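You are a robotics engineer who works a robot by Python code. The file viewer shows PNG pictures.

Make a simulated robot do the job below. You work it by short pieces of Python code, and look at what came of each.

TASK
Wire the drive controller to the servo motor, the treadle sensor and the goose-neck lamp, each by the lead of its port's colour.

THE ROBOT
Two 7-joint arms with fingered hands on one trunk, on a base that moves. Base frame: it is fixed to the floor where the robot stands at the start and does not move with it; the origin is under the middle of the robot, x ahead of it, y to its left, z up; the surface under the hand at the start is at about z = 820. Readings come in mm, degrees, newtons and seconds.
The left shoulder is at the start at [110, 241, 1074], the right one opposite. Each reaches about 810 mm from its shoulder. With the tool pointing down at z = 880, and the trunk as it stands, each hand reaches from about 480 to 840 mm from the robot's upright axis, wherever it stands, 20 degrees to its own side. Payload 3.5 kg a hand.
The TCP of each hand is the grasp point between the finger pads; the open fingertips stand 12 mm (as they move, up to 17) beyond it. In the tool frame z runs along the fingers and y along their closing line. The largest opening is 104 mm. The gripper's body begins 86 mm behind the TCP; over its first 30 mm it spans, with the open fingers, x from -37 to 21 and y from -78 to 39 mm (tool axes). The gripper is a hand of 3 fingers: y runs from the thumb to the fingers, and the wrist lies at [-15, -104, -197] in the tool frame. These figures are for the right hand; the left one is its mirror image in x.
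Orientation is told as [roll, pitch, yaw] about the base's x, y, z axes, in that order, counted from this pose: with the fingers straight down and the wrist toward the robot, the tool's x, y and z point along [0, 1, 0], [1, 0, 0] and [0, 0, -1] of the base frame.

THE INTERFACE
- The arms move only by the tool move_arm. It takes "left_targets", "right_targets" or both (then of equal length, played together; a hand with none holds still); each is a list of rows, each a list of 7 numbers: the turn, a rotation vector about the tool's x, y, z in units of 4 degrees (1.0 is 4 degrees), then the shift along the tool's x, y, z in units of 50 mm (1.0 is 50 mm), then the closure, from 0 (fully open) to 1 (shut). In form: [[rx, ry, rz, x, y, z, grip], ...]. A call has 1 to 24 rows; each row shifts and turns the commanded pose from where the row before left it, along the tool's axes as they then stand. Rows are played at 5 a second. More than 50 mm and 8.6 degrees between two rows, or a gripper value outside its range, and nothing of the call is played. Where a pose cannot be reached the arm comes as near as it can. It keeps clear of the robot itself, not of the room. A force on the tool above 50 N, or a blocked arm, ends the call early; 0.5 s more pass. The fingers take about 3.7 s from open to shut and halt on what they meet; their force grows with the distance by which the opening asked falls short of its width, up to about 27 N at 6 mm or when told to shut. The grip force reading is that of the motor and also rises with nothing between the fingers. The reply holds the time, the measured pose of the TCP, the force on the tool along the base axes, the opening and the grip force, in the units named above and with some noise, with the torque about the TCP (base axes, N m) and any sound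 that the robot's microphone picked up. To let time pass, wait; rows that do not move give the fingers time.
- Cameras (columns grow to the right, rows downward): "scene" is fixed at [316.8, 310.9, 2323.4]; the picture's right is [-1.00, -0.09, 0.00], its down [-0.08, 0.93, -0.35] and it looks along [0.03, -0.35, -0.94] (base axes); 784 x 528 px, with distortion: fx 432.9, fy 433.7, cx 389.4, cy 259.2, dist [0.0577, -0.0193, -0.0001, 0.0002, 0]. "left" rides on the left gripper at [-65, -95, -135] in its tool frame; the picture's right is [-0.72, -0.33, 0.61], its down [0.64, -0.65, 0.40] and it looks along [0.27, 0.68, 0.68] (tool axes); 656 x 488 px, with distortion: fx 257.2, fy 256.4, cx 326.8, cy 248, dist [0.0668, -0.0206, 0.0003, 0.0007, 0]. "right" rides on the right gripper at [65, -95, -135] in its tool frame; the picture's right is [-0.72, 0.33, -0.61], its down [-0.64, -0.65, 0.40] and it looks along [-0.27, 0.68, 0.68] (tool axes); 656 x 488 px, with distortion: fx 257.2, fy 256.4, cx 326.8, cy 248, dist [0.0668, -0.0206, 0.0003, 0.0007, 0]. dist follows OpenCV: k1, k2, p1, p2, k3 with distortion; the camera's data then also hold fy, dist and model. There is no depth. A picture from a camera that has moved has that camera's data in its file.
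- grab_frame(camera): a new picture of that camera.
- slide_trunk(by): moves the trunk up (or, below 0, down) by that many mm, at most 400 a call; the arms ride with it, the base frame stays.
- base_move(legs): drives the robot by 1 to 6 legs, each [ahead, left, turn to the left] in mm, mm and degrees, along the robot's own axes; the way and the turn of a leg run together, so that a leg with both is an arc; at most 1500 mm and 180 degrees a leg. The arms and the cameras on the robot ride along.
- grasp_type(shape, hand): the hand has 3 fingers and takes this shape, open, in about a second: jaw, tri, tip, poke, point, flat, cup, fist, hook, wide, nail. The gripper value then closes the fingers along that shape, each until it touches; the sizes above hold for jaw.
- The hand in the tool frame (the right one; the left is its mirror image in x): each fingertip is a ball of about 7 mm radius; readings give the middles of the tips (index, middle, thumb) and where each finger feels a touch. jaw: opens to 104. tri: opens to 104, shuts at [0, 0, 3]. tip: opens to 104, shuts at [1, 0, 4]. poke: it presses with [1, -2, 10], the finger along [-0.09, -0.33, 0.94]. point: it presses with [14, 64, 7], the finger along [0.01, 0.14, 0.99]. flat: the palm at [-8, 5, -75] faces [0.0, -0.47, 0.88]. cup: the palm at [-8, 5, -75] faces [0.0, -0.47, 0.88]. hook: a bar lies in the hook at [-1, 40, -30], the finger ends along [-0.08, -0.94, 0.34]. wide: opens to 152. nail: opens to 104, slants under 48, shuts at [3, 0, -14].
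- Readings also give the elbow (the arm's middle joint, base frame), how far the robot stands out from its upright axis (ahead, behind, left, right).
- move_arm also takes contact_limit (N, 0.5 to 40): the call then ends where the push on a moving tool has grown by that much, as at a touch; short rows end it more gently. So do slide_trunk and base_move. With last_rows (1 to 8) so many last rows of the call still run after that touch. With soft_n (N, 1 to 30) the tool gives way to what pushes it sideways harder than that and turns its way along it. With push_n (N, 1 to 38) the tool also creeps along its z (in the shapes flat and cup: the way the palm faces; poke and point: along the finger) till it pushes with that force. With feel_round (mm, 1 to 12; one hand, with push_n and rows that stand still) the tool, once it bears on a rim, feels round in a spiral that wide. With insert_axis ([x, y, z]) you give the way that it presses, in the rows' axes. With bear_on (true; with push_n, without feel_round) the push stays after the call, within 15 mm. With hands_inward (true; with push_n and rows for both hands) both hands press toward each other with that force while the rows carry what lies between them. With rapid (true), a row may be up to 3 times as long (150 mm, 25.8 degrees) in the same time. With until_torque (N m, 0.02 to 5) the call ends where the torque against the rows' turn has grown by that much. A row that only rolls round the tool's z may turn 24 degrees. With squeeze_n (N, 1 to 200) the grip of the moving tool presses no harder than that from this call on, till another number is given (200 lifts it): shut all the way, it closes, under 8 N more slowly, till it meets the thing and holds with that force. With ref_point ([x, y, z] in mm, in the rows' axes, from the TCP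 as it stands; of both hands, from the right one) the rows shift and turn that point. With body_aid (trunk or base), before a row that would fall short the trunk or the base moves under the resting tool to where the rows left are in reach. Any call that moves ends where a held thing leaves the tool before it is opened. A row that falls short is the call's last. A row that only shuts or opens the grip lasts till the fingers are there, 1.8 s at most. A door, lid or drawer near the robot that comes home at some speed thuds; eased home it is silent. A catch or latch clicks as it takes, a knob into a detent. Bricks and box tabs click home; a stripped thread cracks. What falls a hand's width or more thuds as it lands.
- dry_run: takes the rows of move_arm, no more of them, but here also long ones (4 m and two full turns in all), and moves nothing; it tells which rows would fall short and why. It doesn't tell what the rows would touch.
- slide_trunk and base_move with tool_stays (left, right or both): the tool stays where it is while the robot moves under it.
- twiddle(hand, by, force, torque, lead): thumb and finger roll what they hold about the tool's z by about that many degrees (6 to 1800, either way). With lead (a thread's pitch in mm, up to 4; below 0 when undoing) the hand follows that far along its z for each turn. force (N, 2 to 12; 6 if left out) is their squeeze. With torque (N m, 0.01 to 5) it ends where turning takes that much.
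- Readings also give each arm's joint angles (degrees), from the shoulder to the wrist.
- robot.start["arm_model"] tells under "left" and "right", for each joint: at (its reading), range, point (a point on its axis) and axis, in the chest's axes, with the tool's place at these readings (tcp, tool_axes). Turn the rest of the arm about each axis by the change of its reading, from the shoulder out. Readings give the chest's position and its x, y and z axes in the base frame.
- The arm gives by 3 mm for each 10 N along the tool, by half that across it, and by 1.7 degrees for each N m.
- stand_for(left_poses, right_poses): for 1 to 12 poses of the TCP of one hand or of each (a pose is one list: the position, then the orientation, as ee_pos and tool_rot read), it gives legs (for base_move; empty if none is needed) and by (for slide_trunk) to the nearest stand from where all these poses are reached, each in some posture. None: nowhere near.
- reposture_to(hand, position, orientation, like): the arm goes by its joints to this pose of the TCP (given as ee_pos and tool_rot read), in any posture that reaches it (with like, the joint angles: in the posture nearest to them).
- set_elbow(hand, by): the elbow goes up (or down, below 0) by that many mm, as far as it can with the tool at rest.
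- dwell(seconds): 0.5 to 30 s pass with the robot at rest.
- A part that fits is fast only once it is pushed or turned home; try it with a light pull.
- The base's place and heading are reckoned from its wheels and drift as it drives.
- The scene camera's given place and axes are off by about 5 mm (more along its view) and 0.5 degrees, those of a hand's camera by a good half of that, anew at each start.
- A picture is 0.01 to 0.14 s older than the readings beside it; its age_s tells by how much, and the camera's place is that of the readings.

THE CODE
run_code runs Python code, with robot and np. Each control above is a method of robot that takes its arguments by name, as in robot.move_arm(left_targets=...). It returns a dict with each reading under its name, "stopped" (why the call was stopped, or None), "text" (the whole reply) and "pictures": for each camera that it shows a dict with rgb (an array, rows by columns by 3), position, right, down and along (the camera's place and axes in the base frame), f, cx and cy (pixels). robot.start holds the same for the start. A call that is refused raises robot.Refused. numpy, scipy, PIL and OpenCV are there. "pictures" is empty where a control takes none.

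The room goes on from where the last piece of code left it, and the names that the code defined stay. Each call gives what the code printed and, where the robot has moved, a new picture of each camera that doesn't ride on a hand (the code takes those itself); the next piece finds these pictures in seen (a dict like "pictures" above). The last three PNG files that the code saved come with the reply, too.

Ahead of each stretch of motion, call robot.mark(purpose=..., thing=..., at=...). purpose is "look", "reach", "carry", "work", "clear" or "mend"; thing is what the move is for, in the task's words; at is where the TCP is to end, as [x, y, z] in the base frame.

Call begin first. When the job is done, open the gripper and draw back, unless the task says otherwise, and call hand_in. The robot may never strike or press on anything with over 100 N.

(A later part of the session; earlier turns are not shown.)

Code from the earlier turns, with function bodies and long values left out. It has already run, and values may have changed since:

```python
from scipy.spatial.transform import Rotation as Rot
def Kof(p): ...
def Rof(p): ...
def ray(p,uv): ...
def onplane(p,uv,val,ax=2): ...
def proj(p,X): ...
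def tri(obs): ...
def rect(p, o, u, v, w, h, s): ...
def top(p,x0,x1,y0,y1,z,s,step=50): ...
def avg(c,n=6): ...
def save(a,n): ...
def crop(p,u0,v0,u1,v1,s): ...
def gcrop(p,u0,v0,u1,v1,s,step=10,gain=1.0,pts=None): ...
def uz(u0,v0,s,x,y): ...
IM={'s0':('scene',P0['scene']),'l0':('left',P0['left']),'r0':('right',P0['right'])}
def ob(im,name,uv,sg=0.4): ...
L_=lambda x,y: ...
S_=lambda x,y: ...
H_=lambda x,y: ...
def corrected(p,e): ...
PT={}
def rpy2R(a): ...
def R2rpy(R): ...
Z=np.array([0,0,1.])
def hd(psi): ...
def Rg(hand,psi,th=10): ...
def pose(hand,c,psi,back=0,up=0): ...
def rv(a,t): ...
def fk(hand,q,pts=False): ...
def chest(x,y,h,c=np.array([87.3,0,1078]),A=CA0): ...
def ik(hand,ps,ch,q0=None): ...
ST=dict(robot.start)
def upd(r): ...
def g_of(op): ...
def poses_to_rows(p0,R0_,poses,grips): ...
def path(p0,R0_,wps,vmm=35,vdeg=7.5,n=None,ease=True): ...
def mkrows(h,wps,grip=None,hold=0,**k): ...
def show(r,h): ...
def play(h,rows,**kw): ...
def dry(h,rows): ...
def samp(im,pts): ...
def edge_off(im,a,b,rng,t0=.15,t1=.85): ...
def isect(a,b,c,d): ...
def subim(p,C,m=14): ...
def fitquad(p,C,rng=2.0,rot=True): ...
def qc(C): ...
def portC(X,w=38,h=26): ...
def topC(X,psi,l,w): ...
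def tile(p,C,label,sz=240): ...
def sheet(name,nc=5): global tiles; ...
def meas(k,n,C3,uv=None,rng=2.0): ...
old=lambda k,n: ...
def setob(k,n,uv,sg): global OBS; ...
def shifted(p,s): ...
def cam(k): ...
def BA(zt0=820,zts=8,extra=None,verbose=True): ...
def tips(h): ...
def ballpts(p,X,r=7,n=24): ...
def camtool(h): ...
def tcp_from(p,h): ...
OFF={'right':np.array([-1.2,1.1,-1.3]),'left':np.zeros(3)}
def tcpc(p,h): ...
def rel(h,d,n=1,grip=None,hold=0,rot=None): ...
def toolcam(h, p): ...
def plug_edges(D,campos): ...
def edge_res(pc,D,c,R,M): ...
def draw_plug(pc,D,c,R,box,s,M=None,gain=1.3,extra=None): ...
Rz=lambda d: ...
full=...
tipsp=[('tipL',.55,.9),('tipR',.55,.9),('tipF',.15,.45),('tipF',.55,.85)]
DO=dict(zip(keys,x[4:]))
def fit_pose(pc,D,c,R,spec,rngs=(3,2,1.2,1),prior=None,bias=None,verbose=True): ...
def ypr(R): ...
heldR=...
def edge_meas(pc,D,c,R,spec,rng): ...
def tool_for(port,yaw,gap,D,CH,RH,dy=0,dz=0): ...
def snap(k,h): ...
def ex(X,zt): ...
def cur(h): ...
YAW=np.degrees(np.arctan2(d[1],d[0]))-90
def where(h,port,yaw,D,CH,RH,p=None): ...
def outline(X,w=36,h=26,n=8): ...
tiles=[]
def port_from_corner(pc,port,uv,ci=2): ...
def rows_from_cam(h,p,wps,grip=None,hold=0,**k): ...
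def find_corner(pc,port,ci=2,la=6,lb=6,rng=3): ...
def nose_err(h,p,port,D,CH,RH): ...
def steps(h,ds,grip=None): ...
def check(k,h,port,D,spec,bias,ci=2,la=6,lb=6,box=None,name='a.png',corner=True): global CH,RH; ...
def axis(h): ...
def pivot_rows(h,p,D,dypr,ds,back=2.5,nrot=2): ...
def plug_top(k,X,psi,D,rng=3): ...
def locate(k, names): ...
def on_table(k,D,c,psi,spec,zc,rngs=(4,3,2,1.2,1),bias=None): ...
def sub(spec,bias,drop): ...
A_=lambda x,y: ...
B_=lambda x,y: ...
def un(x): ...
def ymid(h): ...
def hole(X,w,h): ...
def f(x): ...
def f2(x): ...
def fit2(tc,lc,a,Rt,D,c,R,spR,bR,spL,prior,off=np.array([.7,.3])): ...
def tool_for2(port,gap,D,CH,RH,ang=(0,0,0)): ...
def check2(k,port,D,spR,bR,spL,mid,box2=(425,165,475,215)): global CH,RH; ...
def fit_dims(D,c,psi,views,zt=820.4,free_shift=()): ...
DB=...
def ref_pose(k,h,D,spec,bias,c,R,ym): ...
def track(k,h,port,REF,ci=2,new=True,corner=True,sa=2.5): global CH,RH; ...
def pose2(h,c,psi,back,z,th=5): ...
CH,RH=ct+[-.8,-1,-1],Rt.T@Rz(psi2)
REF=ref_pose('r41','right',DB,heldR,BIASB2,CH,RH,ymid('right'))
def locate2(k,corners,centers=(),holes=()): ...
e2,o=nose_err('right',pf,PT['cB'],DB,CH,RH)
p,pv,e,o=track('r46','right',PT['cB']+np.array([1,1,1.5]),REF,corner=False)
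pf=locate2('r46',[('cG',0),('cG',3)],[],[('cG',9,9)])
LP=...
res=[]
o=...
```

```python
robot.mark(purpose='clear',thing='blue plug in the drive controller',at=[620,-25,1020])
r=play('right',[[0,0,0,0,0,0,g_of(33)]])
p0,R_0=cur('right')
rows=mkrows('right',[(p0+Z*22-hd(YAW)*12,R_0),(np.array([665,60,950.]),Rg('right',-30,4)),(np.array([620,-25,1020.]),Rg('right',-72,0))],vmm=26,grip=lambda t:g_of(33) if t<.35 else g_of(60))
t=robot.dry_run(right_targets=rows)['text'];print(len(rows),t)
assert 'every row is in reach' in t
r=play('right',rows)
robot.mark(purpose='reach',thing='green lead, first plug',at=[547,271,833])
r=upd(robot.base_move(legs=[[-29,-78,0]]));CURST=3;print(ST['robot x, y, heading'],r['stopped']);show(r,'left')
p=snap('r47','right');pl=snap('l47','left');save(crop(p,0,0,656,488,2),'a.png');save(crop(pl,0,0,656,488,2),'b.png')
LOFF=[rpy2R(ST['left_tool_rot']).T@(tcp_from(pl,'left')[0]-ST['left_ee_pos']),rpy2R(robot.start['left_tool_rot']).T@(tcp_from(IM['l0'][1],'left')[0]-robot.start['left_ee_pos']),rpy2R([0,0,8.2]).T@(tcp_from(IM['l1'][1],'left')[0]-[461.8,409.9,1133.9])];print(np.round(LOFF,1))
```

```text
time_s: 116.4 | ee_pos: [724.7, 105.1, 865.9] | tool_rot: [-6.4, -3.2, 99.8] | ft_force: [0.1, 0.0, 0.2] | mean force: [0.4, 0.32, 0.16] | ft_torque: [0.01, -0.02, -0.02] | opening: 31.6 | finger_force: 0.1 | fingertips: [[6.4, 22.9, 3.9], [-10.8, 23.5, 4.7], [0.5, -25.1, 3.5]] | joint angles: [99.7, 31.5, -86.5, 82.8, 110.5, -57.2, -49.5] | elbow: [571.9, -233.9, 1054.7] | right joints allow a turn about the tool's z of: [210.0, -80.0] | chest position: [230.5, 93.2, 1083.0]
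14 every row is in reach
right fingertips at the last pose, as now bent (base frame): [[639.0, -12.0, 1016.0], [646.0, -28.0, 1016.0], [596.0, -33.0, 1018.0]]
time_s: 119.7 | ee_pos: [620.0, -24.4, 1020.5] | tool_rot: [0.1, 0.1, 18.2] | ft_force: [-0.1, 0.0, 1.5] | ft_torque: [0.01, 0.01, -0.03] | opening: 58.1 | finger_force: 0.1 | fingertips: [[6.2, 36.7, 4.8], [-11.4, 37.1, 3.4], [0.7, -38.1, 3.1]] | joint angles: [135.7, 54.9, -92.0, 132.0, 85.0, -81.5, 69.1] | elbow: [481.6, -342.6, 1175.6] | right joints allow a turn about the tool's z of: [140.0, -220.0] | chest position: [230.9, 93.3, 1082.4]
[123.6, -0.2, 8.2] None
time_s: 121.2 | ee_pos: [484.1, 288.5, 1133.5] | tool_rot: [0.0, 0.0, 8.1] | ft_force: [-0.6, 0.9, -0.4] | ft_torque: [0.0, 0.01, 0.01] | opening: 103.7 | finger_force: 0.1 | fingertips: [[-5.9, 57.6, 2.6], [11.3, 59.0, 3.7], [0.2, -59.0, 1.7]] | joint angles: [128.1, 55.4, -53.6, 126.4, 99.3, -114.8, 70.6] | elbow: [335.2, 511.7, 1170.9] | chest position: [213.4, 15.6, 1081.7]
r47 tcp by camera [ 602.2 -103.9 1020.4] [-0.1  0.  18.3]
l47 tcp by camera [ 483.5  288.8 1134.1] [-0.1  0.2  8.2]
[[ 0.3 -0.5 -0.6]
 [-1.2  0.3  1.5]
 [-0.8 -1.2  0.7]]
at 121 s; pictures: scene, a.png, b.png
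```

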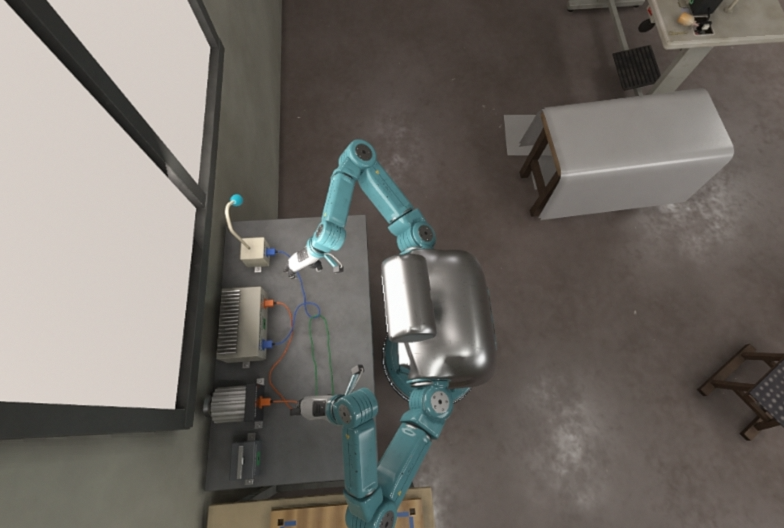

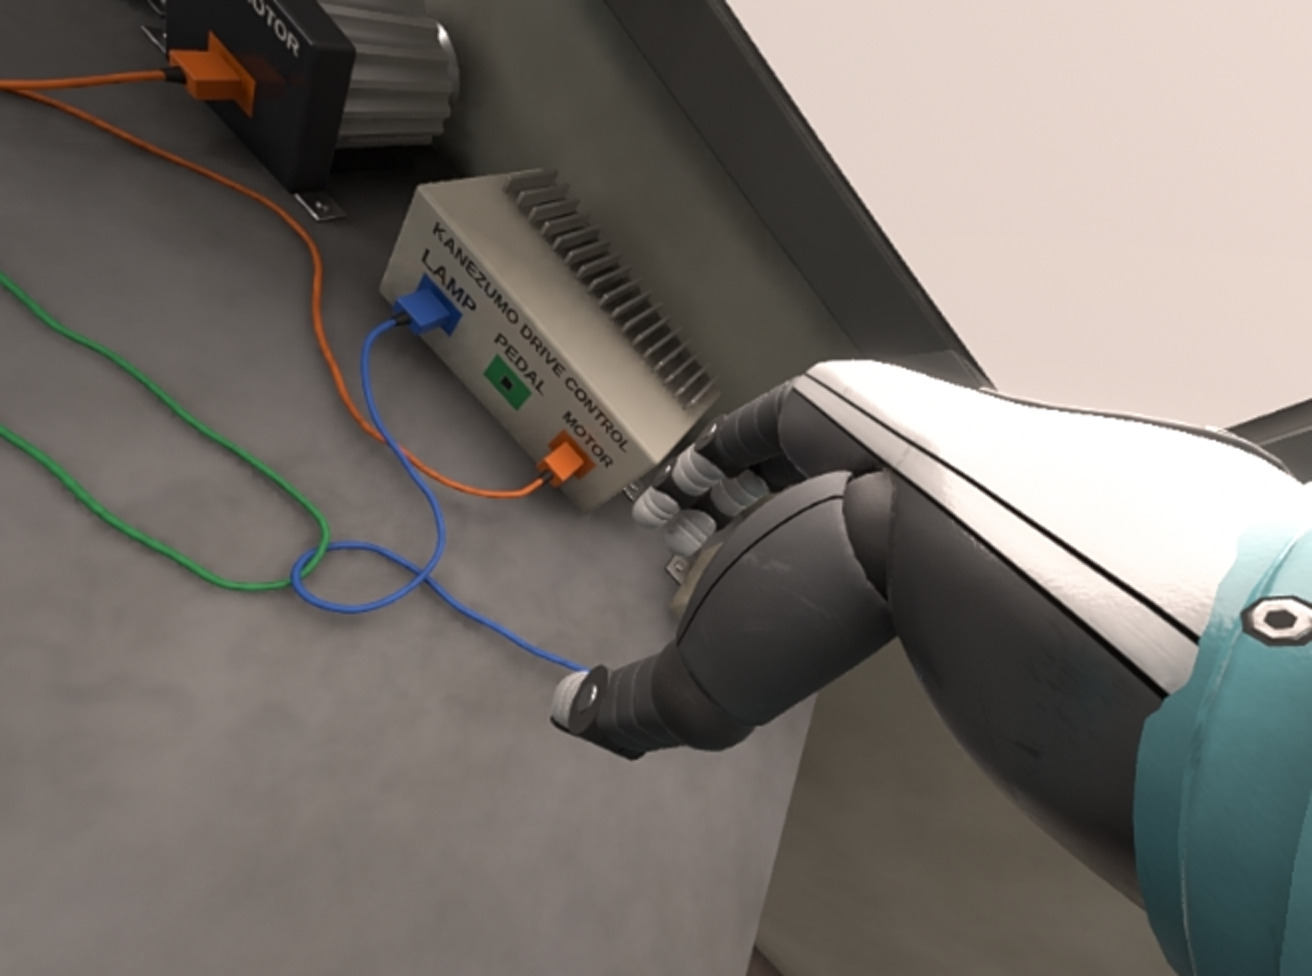

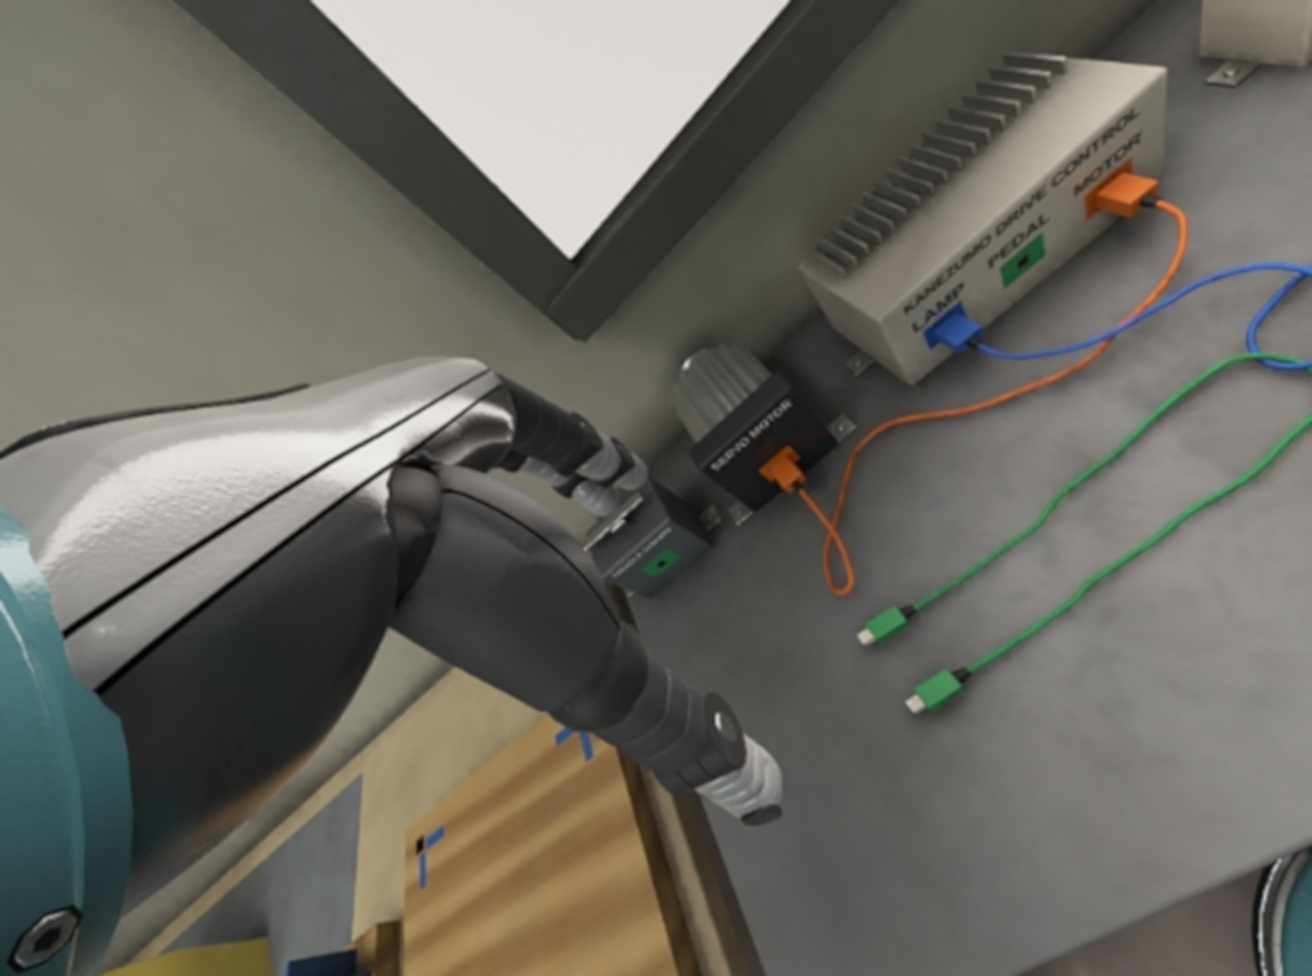

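```python
OFF['left']=np.mean(LOFF,0)
DG=dict(DO);DG.update(w=17,h=14,tw=8.2,th=8.2)
fullL=[({'topL':'topR','topR':'topL','vL':'vR','vR':'vL','botR':'botL','coneL':'coneR','coneR':'coneL'}.get(n,n),*((1-b,1-a) if n in('topB','topF','botB') else (a,b))) for n,a,b in full]
heldL=[({'topL':'topR','topR':'topL','vL':'vR','vR':'vL','botR':'botL','coneL':'coneR','coneR':'coneL'}.get(n,n),*((1-b,1-a) if n in('topB','topF','botB') else (a,b))) for n,a,b in heldR]
G={}
for n in ['g2','g1']:
    X,ps=plug_top('r22',np.r_[PT[n][:2],834.4],93,DG,4)
    DG_,c,ps,Ms=fit_dims(DG,X,ps,{'r22':full+tipsp,'r27':full+tipsp,'l1':[s for s in fullL if s[0][:3]=='top']+tipsp},free_shift=('r27','l1'));G[n]=(c,ps)
    if n=='g2': DG=DG_;save(draw_plug(cam('r22'),DG,c,Rz(ps),(5,45,130,120),8,Ms['r22']),'c.png')
tiles.clear()
c,psi=G['g1'];TH=6;R=rv(hd(psi),np.radians(-1.3))@Rg('left',psi,TH);gp=c-hd(psi)*4.6;gp[2]=832.5
p0,R_0=cur('left')
rows=mkrows('left',[(gp+Z*130-np.array([8,0,0]),R),(gp+Z*45,R)],vmm=22,grip=g_of(28))
t=robot.dry_run(left_targets=rows+[[0,0,0,*map(float,R.T@(-Z*45/50)),g_of(28)]])['text'];print(len(rows),t)
if 'every row is in reach' in t:
    r=play('left',rows,squeeze_n=15)
    pl=snap('l48','left');save(crop(pl,0,0,656,488,2),'b.png');LOFF.append(rpy2R(ST['left_tool_rot']).T@(tcp_from(pl,'left')[0]-ST['left_ee_pos']))
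```

```text
r22 [493.4 269.9 834.4] l,w 27.4 16.8 psi [92.4 93.6]
[493.08 270.95 826.56] 96.3 {'l': 27.55, 'w': 14.79, 'h': 12.31, 'tl': 10.3, 'tw': 8.1, 'th': 7.48, 'r0': 4.52, 'r1': 3.1} [-0.9  3.3 -0.9 -0.2] 0.2779457692757469
r22 [549.4 276.1 834.4] l,w 27.2 14.6 psi [95.6 97.2]
[549.07 276.88 826.77] 96.6 {'l': 27.36, 'w': 14.41, 'h': 12.75, 'tl': 10.62, 'tw': 8.08, 'th': 7.31, 'r0': 7.19, 'r1': 2.54} [-0.6  2.9 -1.2 -0.2] 0.19167245982317685
14 every row is in reach
left fingertips at the last pose, as now bent (base frame): [[608.0, 273.0, 831.0], [607.0, 290.0, 832.0], [491.0, 266.0, 830.0]]
time_s: 124.5 | ee_pos: [548.1, 271.4, 878.9] | tool_rot: [6.0, -1.4, 6.7] | ft_force: [-0.1, -0.2, 0.2] | ft_torque: [0.0, 0.0, -0.01] | opening: 26.7 | finger_force: 0.2 | fingertips: [[-5.6, 21.1, 4.3], [10.7, 21.2, 2.7], [-0.4, -21.6, 2.6]] | joint angles: [104.4, 57.6, -90.9, 142.4, 50.5, -90.2, 81.7] | elbow: [347.6, 519.2, 1076.9] | left joints allow a turn about the tool's z of: [250.0, -110.0] | chest position: [213.5, 14.3, 1082.5]
l48 tcp by camera [547.8 272.  878.1] [ 6.  -1.4  6.8]
at 125 s; pictures: scene, c.png, b.png
```

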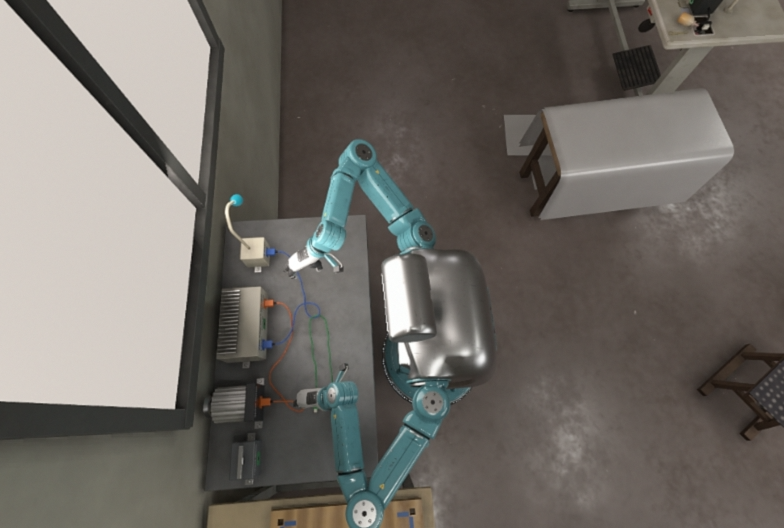

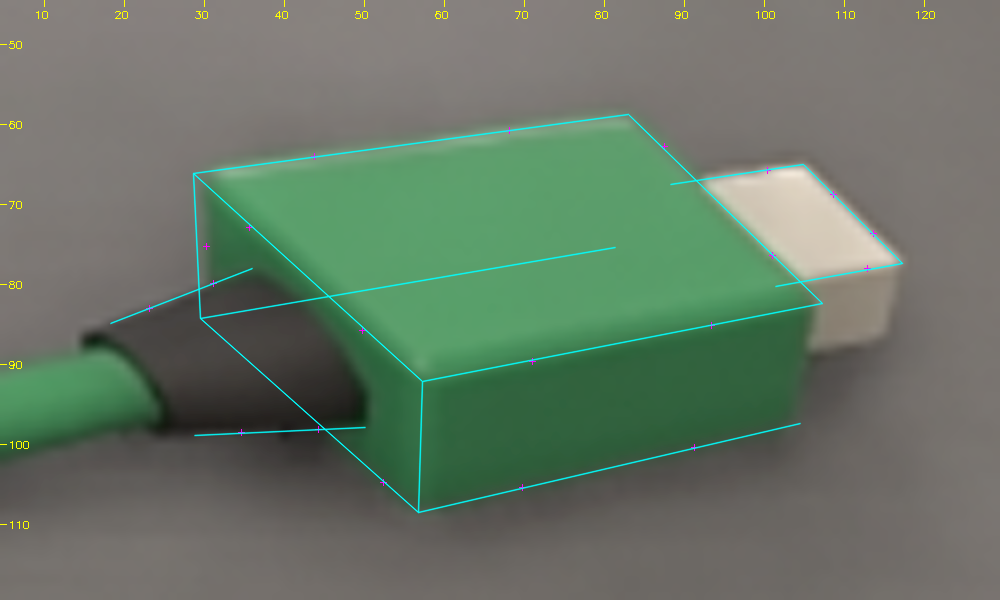

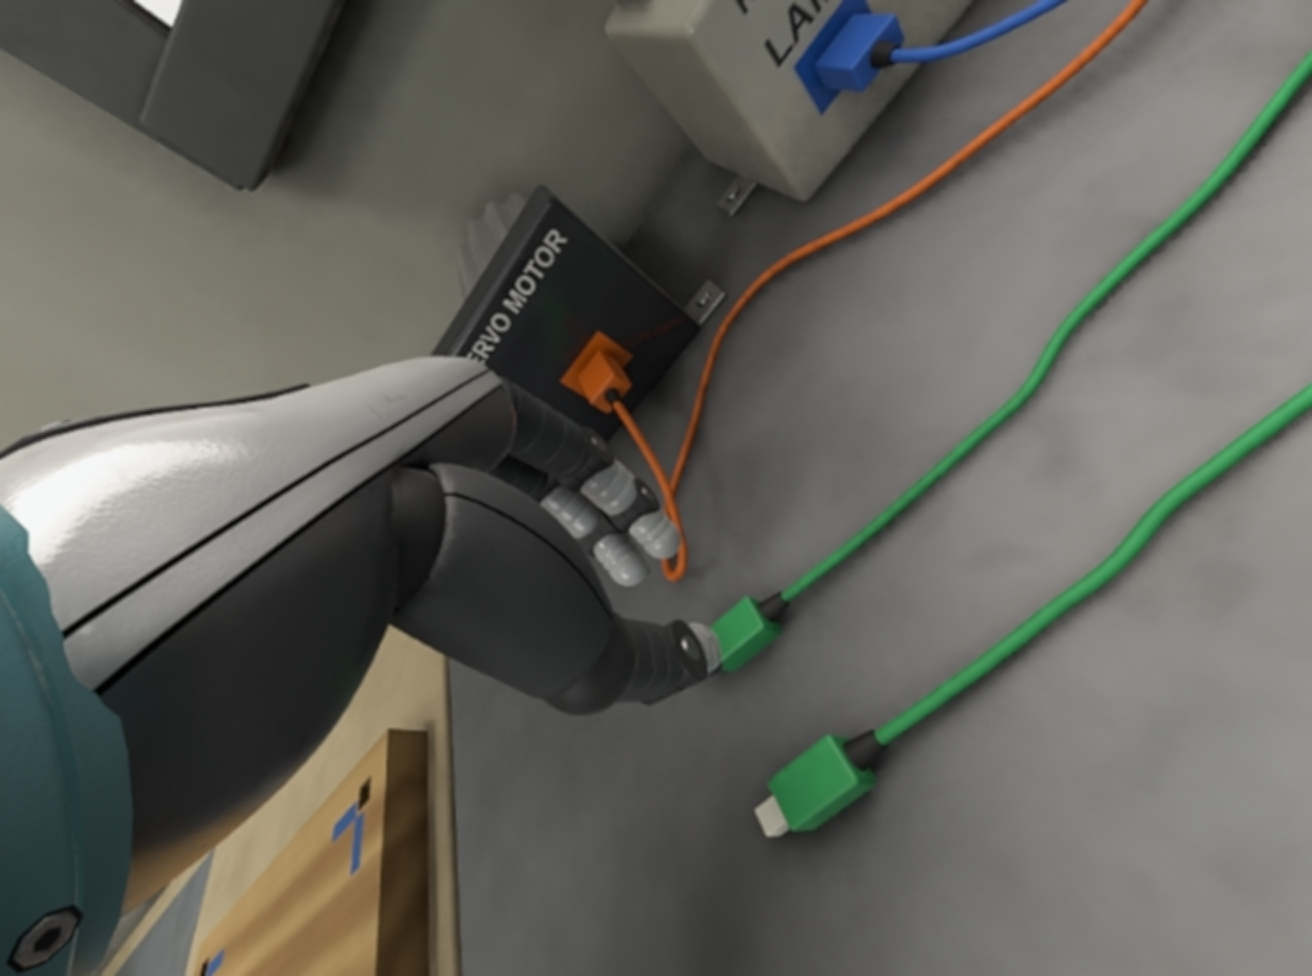

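```python
OFF['left']=np.zeros(3);print(np.round(LOFF,1))
tl=toolcam('left',pl)
save(gcrop(tl,285,240,400,345,9,gain=1.4,pts=np.vstack([ballpts(tl,np.array(t)) for t in ST['left_fingertips']])),'a.png')
for k,cs_,ce in [('r47',[('cB',1),('cO',0),('motor',1),('motor',2)],['cG']),('l47',[('cO',0),('cO',3),('cB',0),('motor',1)],['cG','tread']),('l48',[('cB',0),('cB',3),('motor',0),('motor',1),('motor',2)],[])]:
    pf=locate2(k,cs_,ce);h=IM[k][0];print(k,(tcpc(pf,h)[0]-tcpc(IM[k][1],h)[0]).round(1))
for n in ['g1','g2']: on_table('l48',DG,G[n][0],G[n][1],fullL if n=='g2' else heldL,826.6)
```

```text
[[ 0.3 -0.5 -0.6]
 [-1.2  0.3  1.5]
 [-0.8 -1.2  0.7]
 [-0.  -0.8  1.4]]
before [[-0.2, -3.5], [-1.3, -0.6], [-1.3, -1.1], [-1.2, -0.6], [-1.2, -0.7]]
pose fix [ 0.01 -0.04  0.08  1.47  2.13 -0.01] [0.13 0.13 0.08 0.83 0.84 0.92] res [-0.77  2.18  0.4  -0.74  0.1  -0.12  0.08 -0.61  0.32 -0.58]
r47 [-0.2 -2.5 -0. ]
before [[-0.6, 0.5], [-0.8, 0.4], [-0.6, 0.6], [-0.9, 0.2], [-0.7, 0.4], [-2.6, 1.8]]
pose fix [ 0.13  0.24 -0.08  1.3  -0.38  4.11] [0.11 0.11 0.07 0.96 1.02 0.75] res [-0.04 -0.06  0.1   0.1  -0.31 -0.08 -0.38  0.54 -0.01  0.09  0.91 -0.73]
l47 [ 2.8 -0.5 -3.8]
before [[-1.3, 2.5], [-1.3, 2.2], [-1.8, 1.8], [-1.5, 1.5], [-1.0, 1.7]]
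pose fix [ 0.14  0.16 -0.08  0.83 -1.37  0.8 ] [0.15 0.14 0.1  0.82 0.76 0.57] res [-0.1  -0.15 -0.    0.1   0.36 -0.21  0.13  0.2  -0.32 -0.02]
l48 [ 1.6 -1.7 -0.9]
sd [0.12 0.1  0.05 0.06 0.06 0.43] res [('topR', 0.08), ('topR', -0.02), ('topB', -0.08), ('topB', 0.04), ('topF', 0.82), ('vR', 0.88), ('vL', 0.63), ('botB', 0.12), ('botL', 0.48), ('coneR', -0.2), ('coneR', -0.15), ('coneL', 0.76), ('coneL', 0.07)]
plug [548.  277.1 826.6] [96.2  0.  -0. ]
sd [0.05 0.08 0.05 0.06 0.06 0.23] res [('topR', -0.12), ('topR', -0.02), ('topL', 0.26), ('topL', 0.23), ('topB', -0.11), ('topB', -0.12), ('topF', 0.01), ('topF', 0.25), ('vR', 0.79), ('botB', 0.23), ('botL', -0.14), ('botL', -0.05), ('coneR', -0.1), ('coneR', -0.05), ('coneL', -0.23), ('coneL', 0.9)]
plug [492.6 269.2 826.6] [99.7  0.   0. ]
at 125 s; pictures: a.png
```

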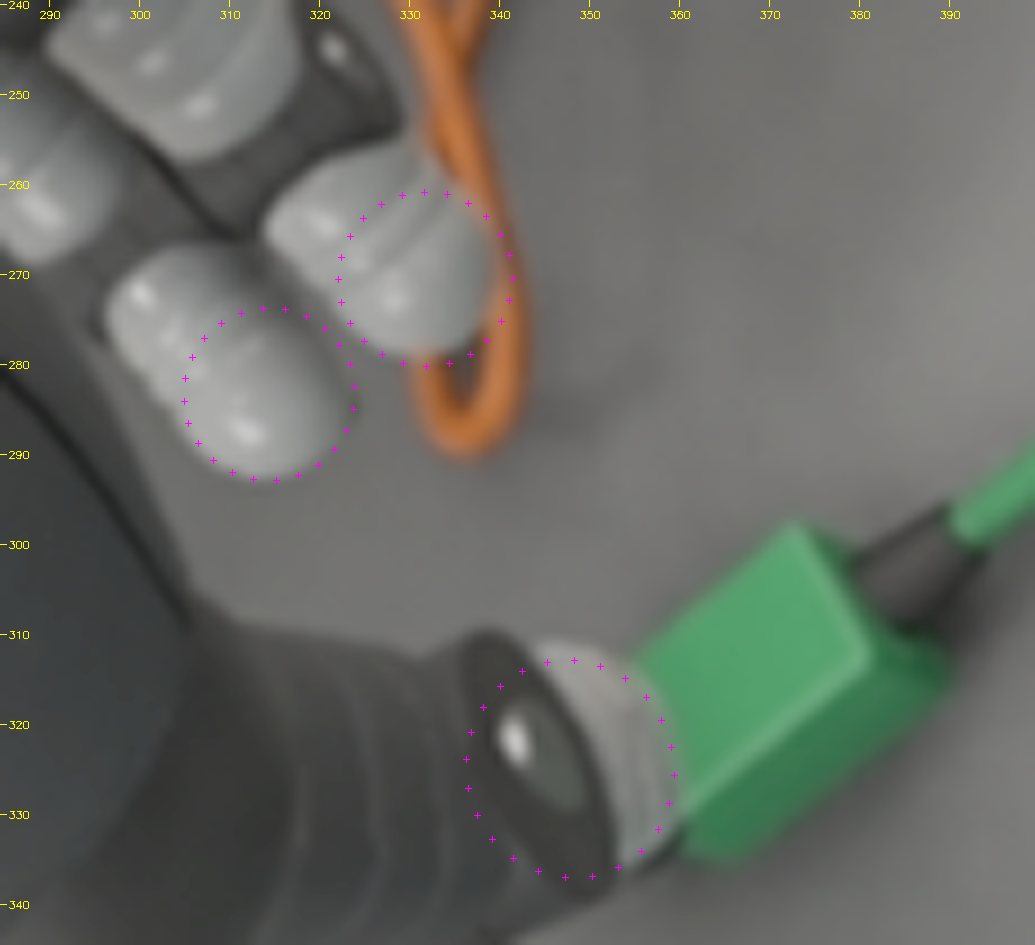

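```python
c,psi,M,res=on_table('l48',DG,*G['g1'],heldL,826.6)
R=rv(hd(psi),np.radians(-1.3))@Rg('left',psi,TH);gp=c-hd(psi)*3.7;gp[2]=832.6
r=play('left',rows_from_cam('left',pf,[(gp+Z*22-hd(psi-90)*1,R),(gp+Z*8,R)],n=4,grip=g_of(23)))
pl=snap('l49','left');pf=locate2('l49',[('cB',0),('cB',3),('motor',0),('motor',1),('motor',2)]);a,Rt=tcpc(pf,'left');print(a)
c,psi,M,res=on_table('l49',DG,c,psi,heldL,826.6);print('in tool',(Rt.T@(c-a)).round(1))
save(draw_plug(cam('l49'),DG,c,Rz(psi),(290,240,400,350),8,M),'a.png');save(crop(pl,0,0,656,488,2),'b.png')
```

```text
sd [0.12 0.1  0.05 0.06 0.06 0.43] res [('topR', 0.08), ('topR', -0.02), ('topB', -0.08), ('topB', 0.04), ('topF', 0.82), ('vR', 0.88), ('vL', 0.63), ('botB', 0.12), ('botL', 0.48), ('coneR', -0.2), ('coneR', -0.15), ('coneL', 0.76), ('coneL', 0.07)]
plug [548.  277.1 826.6] [96.2  0.  -0. ]
time_s: 125.7 | ee_pos: [549.1, 275.1, 841.7] | tool_rot: [6.3, -1.3, 6.2] | ft_force: [0.4, -0.6, 0.6] | ft_torque: [-0.01, -0.02, -0.03] | opening: 19.9 | finger_force: 0.0 | fingertips: [[-5.5, 18.6, 3.5], [11.0, 18.1, 4.1], [0.4, -17.0, 3.4]] | joint angles: [99.0, 58.1, -94.3, 141.7, 42.5, -87.6, 82.0] | elbow: [344.5, 517.2, 1057.4] | left joints allow a turn about the tool's z of: [250.0, -80.0] | chest position: [213.6, 14.4, 1082.5]
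l49 tcp by camera [548.9 274.6 841.3] [ 6.4 -1.2  6.3]
before [[2.3, -2.4], [-1.0, 2.6], [-0.8, 1.2], [-0.6, 1.0], [-0.2, 1.2]]
pose fix [ 0.07  0.26 -0.07 -0.97 -1.77  2.62] [0.15 0.14 0.1  0.8  0.7  0.55] res [-1.42  2.33  1.84 -2.32 -0.13 -0.09 -0.04 -0.07 -0.27 -0.18]
[552.09618209 274.54394049 840.46125858]
sd [0.13 0.15 0.05 0.06 0.06 0.45] res [('topR', -0.01), ('topR', 0.11), ('topB', 0.22), ('topB', 0.25), ('topF', -0.96), ('vR', 0.46), ('vL', 0.37), ('botB', 0.25), ('botL', 0.21), ('coneR', -0.0), ('coneR', -0.04), ('coneL', 0.07), ('coneL', -0.03)]
plug [550.9 277.8 826.6] [96. -0. -0.]
in tool [ 1.9 -1.1 14.1]
at 126 s; pictures: scene, a.png, b.png
```

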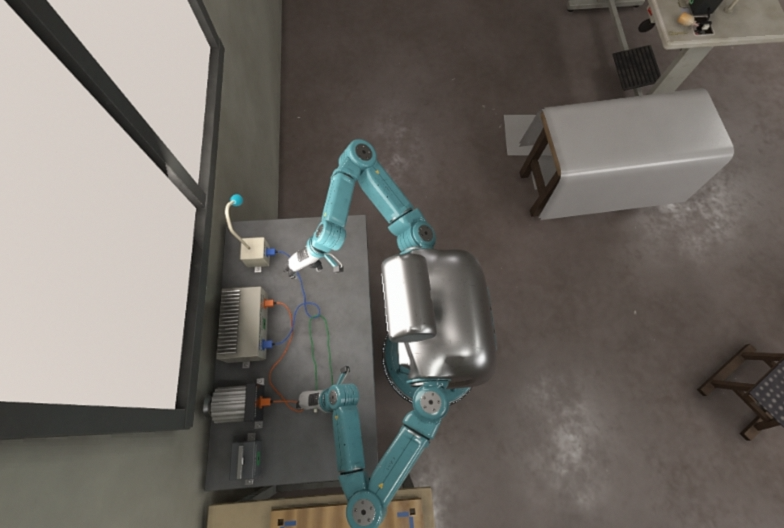

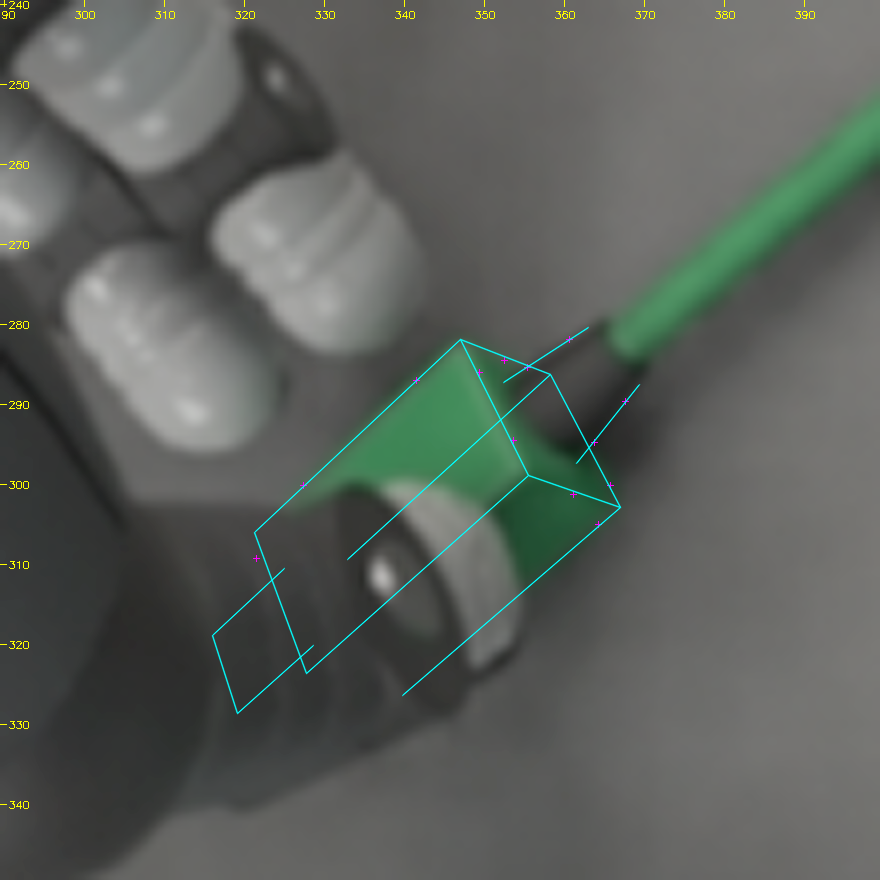

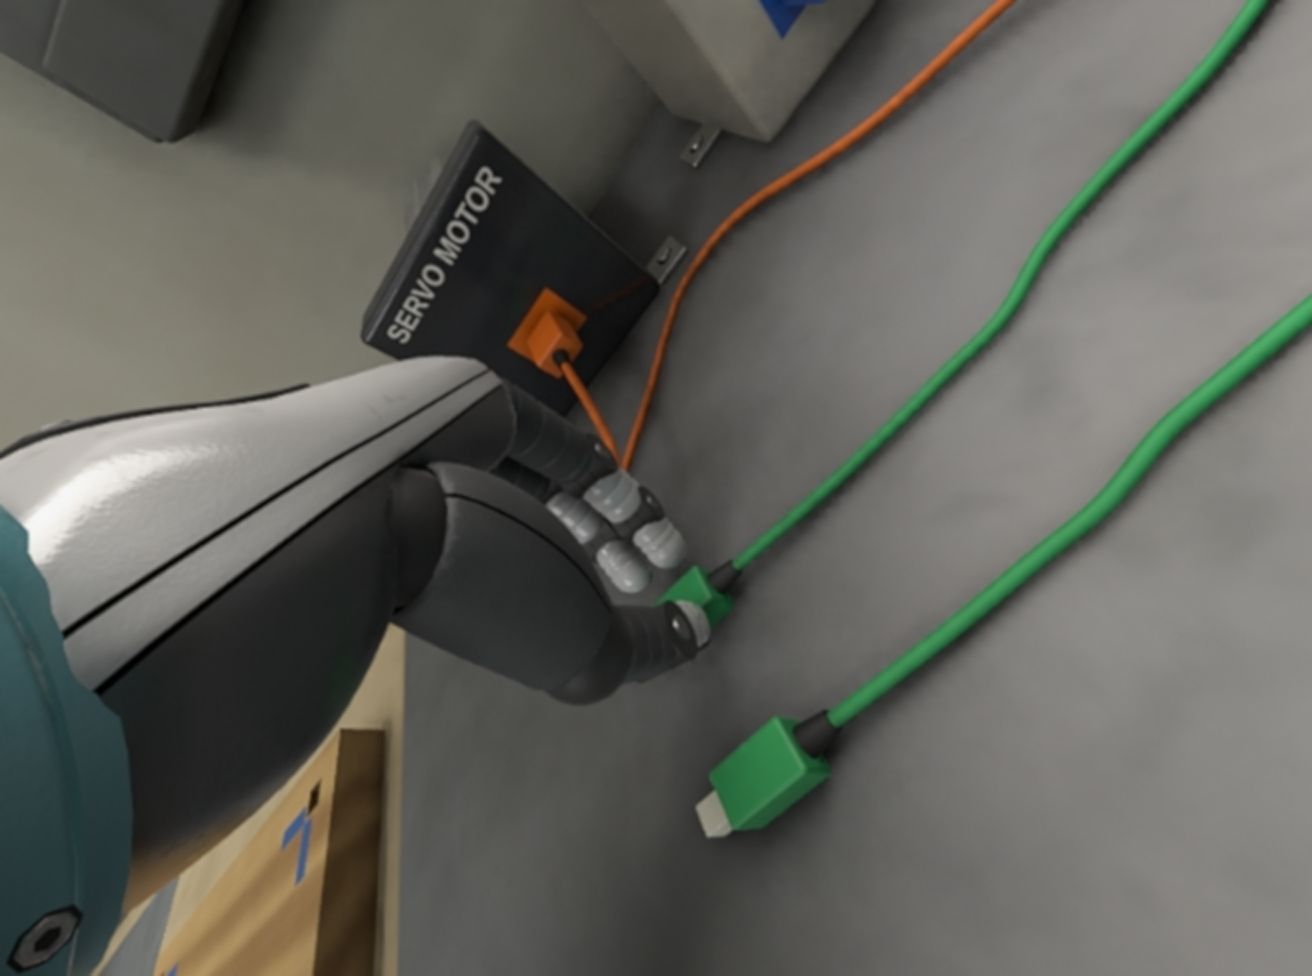

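```python
MC=[('cB',3),('motor',0),('motor',1),('motor',2)]
heldG=[('topR',.06,.25),('topR',.3,.5),('topB',.1,.4),('topB',.6,.9),('vR',.15,.6),('vL',.3,.8),('botB',.8,.95),('botL',.04,.2),('coneR',.3,.6),('coneR',.65,.98),('coneL',.3,.6),('coneL',.65,.98)]
pf=locate2('l49',MC);a,Rt=tcpc(pf,'left');c,psi,M,res=on_table('l49',DG,c-[2,1,0],psi,heldG,826.6);print(a,'in tool',(Rt.T@(c-a)).round(1))
R=rv(hd(psi),np.radians(-1.3))@Rg('left',psi,TH);gp=c-hd(psi)*3.7;gp[2]=831.9
r=play('left',rows_from_cam('left',pf,[(gp+Z*3,R),(gp,R)],n=3,ease=False),contact_limit=3)
pl=snap('l50','left');pf=locate2('l50',MC[1:]);a,Rt=tcpc(pf,'left');print(a,tips('left').round(1))
c,psi,M,BIASG=on_table('l50',DG,c,psi,heldG,826.6);print('in tool',(Rt.T@(c-a)).round(1))
cg2,ps2,M2,res=on_table('l50',DG,*G['g2'],fullL,826.6)
save(draw_plug(cam('l50'),DG,c,Rz(psi),(300,250,390,340),9,M,gain=1.7),'a.png');save(draw_plug(cam('l50'),DG,cg2,Rz(ps2),(330,340,430,430),8,M2,gain=1.7),'b.png')
```

```text
before [[-1.0, 2.6], [-0.8, 1.2], [-0.6, 1.0], [-0.2, 1.2]]
pose fix [ 0.15  0.11 -0.08  0.29 -0.34 -0.6 ] [0.15 0.15 0.11 0.81 0.72 0.61] res [ 0.04 -0.12  0.26 -0.12  0.08  0.28 -0.39 -0.04]
sd [0.15 0.1  0.05 0.06 0.06 0.53] res [('topR', 0.06), ('topR', 0.02), ('topB', 0.12), ('topB', 0.04), ('vR', 0.62), ('vL', 0.19), ('botB', 0.11), ('botL', 0.08), ('coneR', -0.06), ('coneR', -0.11), ('coneL', 0.26), ('coneL', -0.04)]
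plug [548.6 277.1 826.6] [95.7 -0.  -0. ]
[548.97511134 273.38717508 841.45366572] in tool [ 2.1 -0.4 15.2]
time_s: 127.3 | ee_pos: [549.4, 275.6, 833.2] | tool_rot: [5.9, -1.3, 5.7] | ft_force: [-0.2, 0.6, 0.0] | ft_torque: [0.02, 0.0, 0.01] | opening: 22.3 | finger_force: 0.1 | fingertips: [[-5.5, 18.6, 3.5], [11.0, 18.1, 4.1], [-0.3, -19.3, 2.8]] | touch: [-, -, [-3.7, -23.2, 12.1]] | joint angles: [97.4, 58.7, -94.9, 141.4, 40.4, -85.9, 81.7] | elbow: [341.7, 524.5, 1051.2] | left joints allow a turn about the tool's z of: [250.0, -80.0] | chest position: [213.6, 14.3, 1082.4] | stopped in row 3 (left hand): the force on the tool changed by as much as was asked; the commanded pose now lies on the row's line, as far along as the tool got
l50 tcp by camera [547.7 275.  832.6] [ 5.9 -1.2  5.8]
before [[-1.8, 1.4], [-1.6, 1.0], [-1.0, 1.3]]
pose fix [ 0.1   0.11  0.03  0.71 -1.09  1.07] [0.16 0.16 0.18 0.82 0.85 1.09] res [ 0.29 -0.13  0.09  0.19 -0.36 -0.13]
[549.15907545 273.95745619 831.66782345] [[567.4 272.  829.2]
 [565.2 288.4 830.3]
 [529.1 273.3 829.6]]
sd [0.15 0.09 0.05 0.06 0.06 0.51] res [('topR', -0.03), ('topR', 0.01), ('topB', 0.03), ('topB', -0.01), ('vR', 0.39), ('vL', -0.01), ('botB', 0.9), ('botL', 0.25), ('coneR', 0.17), ('coneR', 0.02), ('coneL', -0.07), ('coneL', -0.05)]
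plug [548.9 277.4 826.6] [95.4  0.   0. ]
in tool [ 2.9 -0.   5.4]
sd [0.04 0.08 0.05 0.06 0.06 0.21] res [('topR', 0.05), ('topR', 0.07), ('topL', 0.08), ('topL', 0.19), ('topB', -0.09), ('topB', -0.17), ('topF', 0.07), ('topF', 0.22), ('vR', 0.75), ('botB', 0.3), ('botL', -0.15), ('botL', -0.1), ('coneR', -0.05), ('coneR', 0.03), ('coneL', 0.9), ('coneL', -1.0)]
plug [492.9 269.5 826.6] [99.9  0.   0. ]
at 127 s; pictures: scene, a.png, b.png
```

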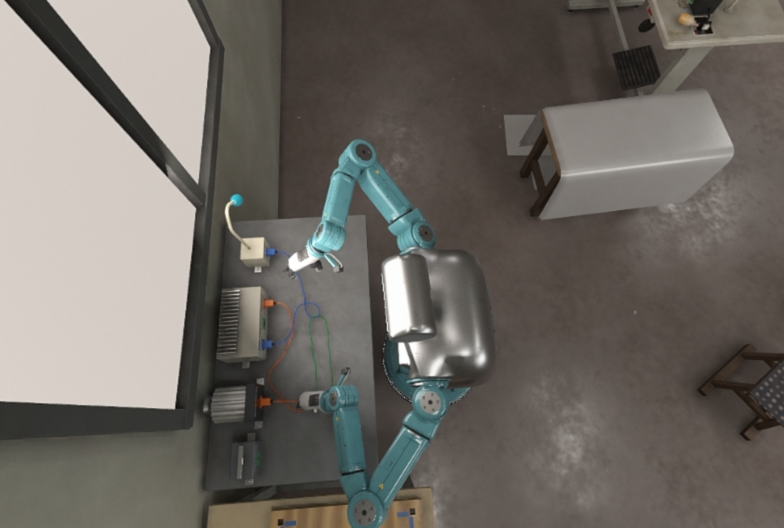

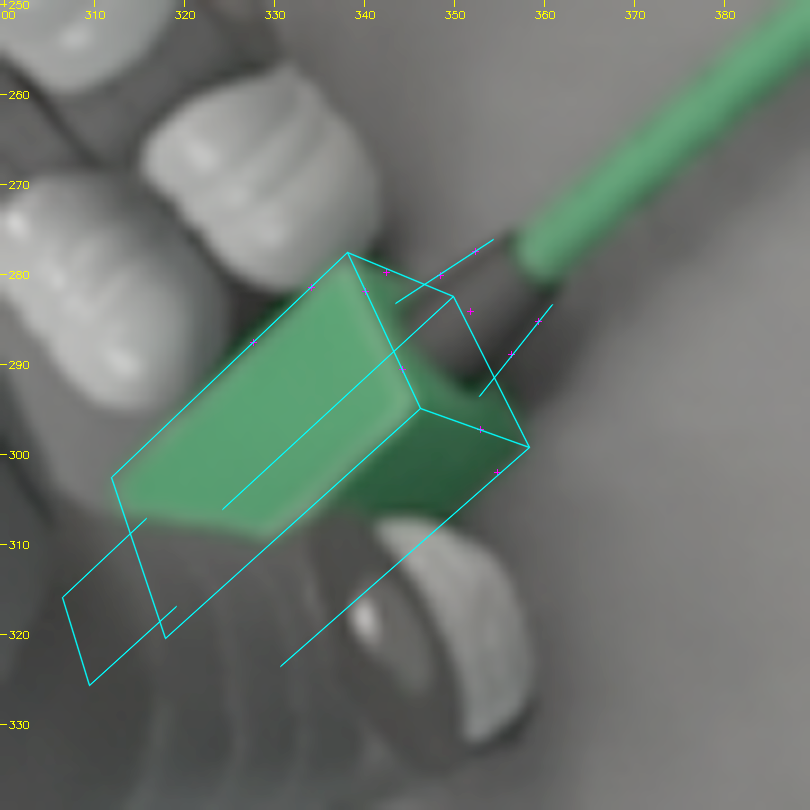

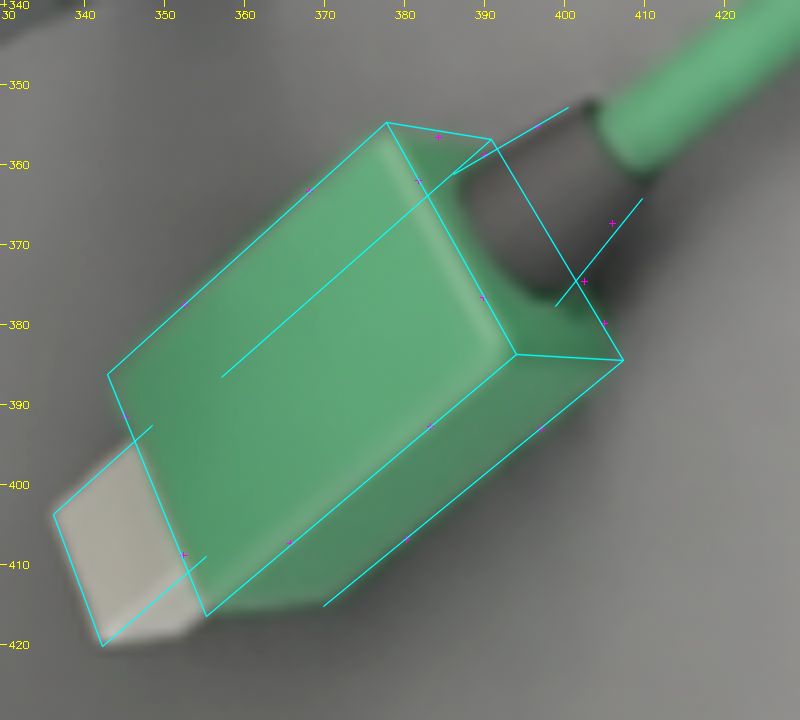

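```python
heldG=[('topR',.06,.25),('topR',.3,.5),('topR',.55,.7),('topB',.1,.4),('topB',.6,.9),('vR',.15,.55),('vL',.3,.8),('botB',.07,.27),('botL',.04,.16),('coneR',.4,.65),('coneR',.7,.98),('coneL',.65,.98)]
c,psi,M,BIASG=on_table('l50',DG,c,psi,heldG,826.6);ct=Rt.T@(c-a);CH,RH=ct.copy(),Rt.T@Rz(psi);RT0=RH.copy()
r=play('left',[[0,0,0,0,0,0,1.0]]*2,squeeze_n=15)
def grasp_ref(k,ct,RT0,spec,bias):
    global CH,RH
    pl=snap(k,'left');tl=toolcam('left',pl);ym=ymid('left')
    pri=lambda c,R:np.r_[(c-[ct[0]+.3,ym,ct[2]-.4])/np.array([1,.8,.5]),np.degrees(Rot.from_matrix(RT0.T@R).as_rotvec())/np.array([3,1,6])]
    CH,RH,M,res=fit_pose(tl,DG,np.array([ct[0],ym,ct[2]]),RT0,spec,bias=bias,prior=pri);print(CH.round(1),ym,ypr(RT0.T@RH))
    for t in ST['left_fingertips']: print((RH.T@(np.array(t)-CH)).round(1))
    save(draw_plug(tl,DG,CH,RH,(300,250,390,340),9,M,gain=1.7),'a.png')
    sp,b=sub(spec,res,['vL']);return dict(c=CH,R=RH,sp=sp,b=b,D=DG,ym=ym)
REF=grasp_ref('l51',ct,RT0,heldG,BIASG)
```

```text
sd [0.13 0.09 0.05 0.06 0.06 0.43] res [('topR', 0.07), ('topR', 0.2), ('topR', -0.09), ('topB', -0.01), ('topB', 0.05), ('vR', 0.27), ('vL', 0.01), ('botB', 0.27), ('botL', 0.37), ('coneR', 0.14), ('coneR', 0.06), ('coneL', 0.0)]
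plug [548.7 277.4 826.6] [96. -0. -0.]
time_s: 128.7 | ee_pos: [549.4, 275.5, 833.0] | tool_rot: [5.9, -1.3, 5.7] | ft_force: [-0.1, 0.1, 0.3] | mean force: [-0.03, -0.13, 0.66] | ft_torque: [0.0, -0.01, 0.0] | opening: 10.7 | finger_force: 15.4 | fingertips: [[-7.0, 10.6, 4.8], [10.4, 12.3, 3.6], [-0.3, -13.3, 3.0]] | touch: [[-6.9, 6.6, 4.6], [10.9, 7.3, 3.8], [-0.2, -7.8, 2.3]] | joint angles: [97.4, 58.6, -94.9, 141.4, 40.4, -85.9, 81.8] | elbow: [341.1, 518.9, 1052.6] | left joints allow a turn about the tool's z of: [250.0, -80.0] | chest position: [213.6, 14.3, 1082.5]
l51 tcp by camera [547.6 275.  832.3] [ 5.9 -1.2  5.8]
sd [0.22 0.39 0.49 2.11 0.67 0.74] res [('topR', -0.27), ('topR', 0.09), ('topR', 0.02), ('topB', 0.06), ('topB', 0.16), ('vR', 0.19), ('vL', 0.38), ('botB', 0.03), ('botL', 0.1), ('coneR', -0.44), ('coneR', -0.2), ('coneL', 0.17)]
[ 3.2 -0.1  4.8] -1.0227011494252878 [ 1.3 -0.5 -1. ]
[-10.5 -10.5  -0.9]
[  6.7 -12.6   1.9]
[-3.3 13.3  1.4]
at 129 s; pictures: scene, a.png
```

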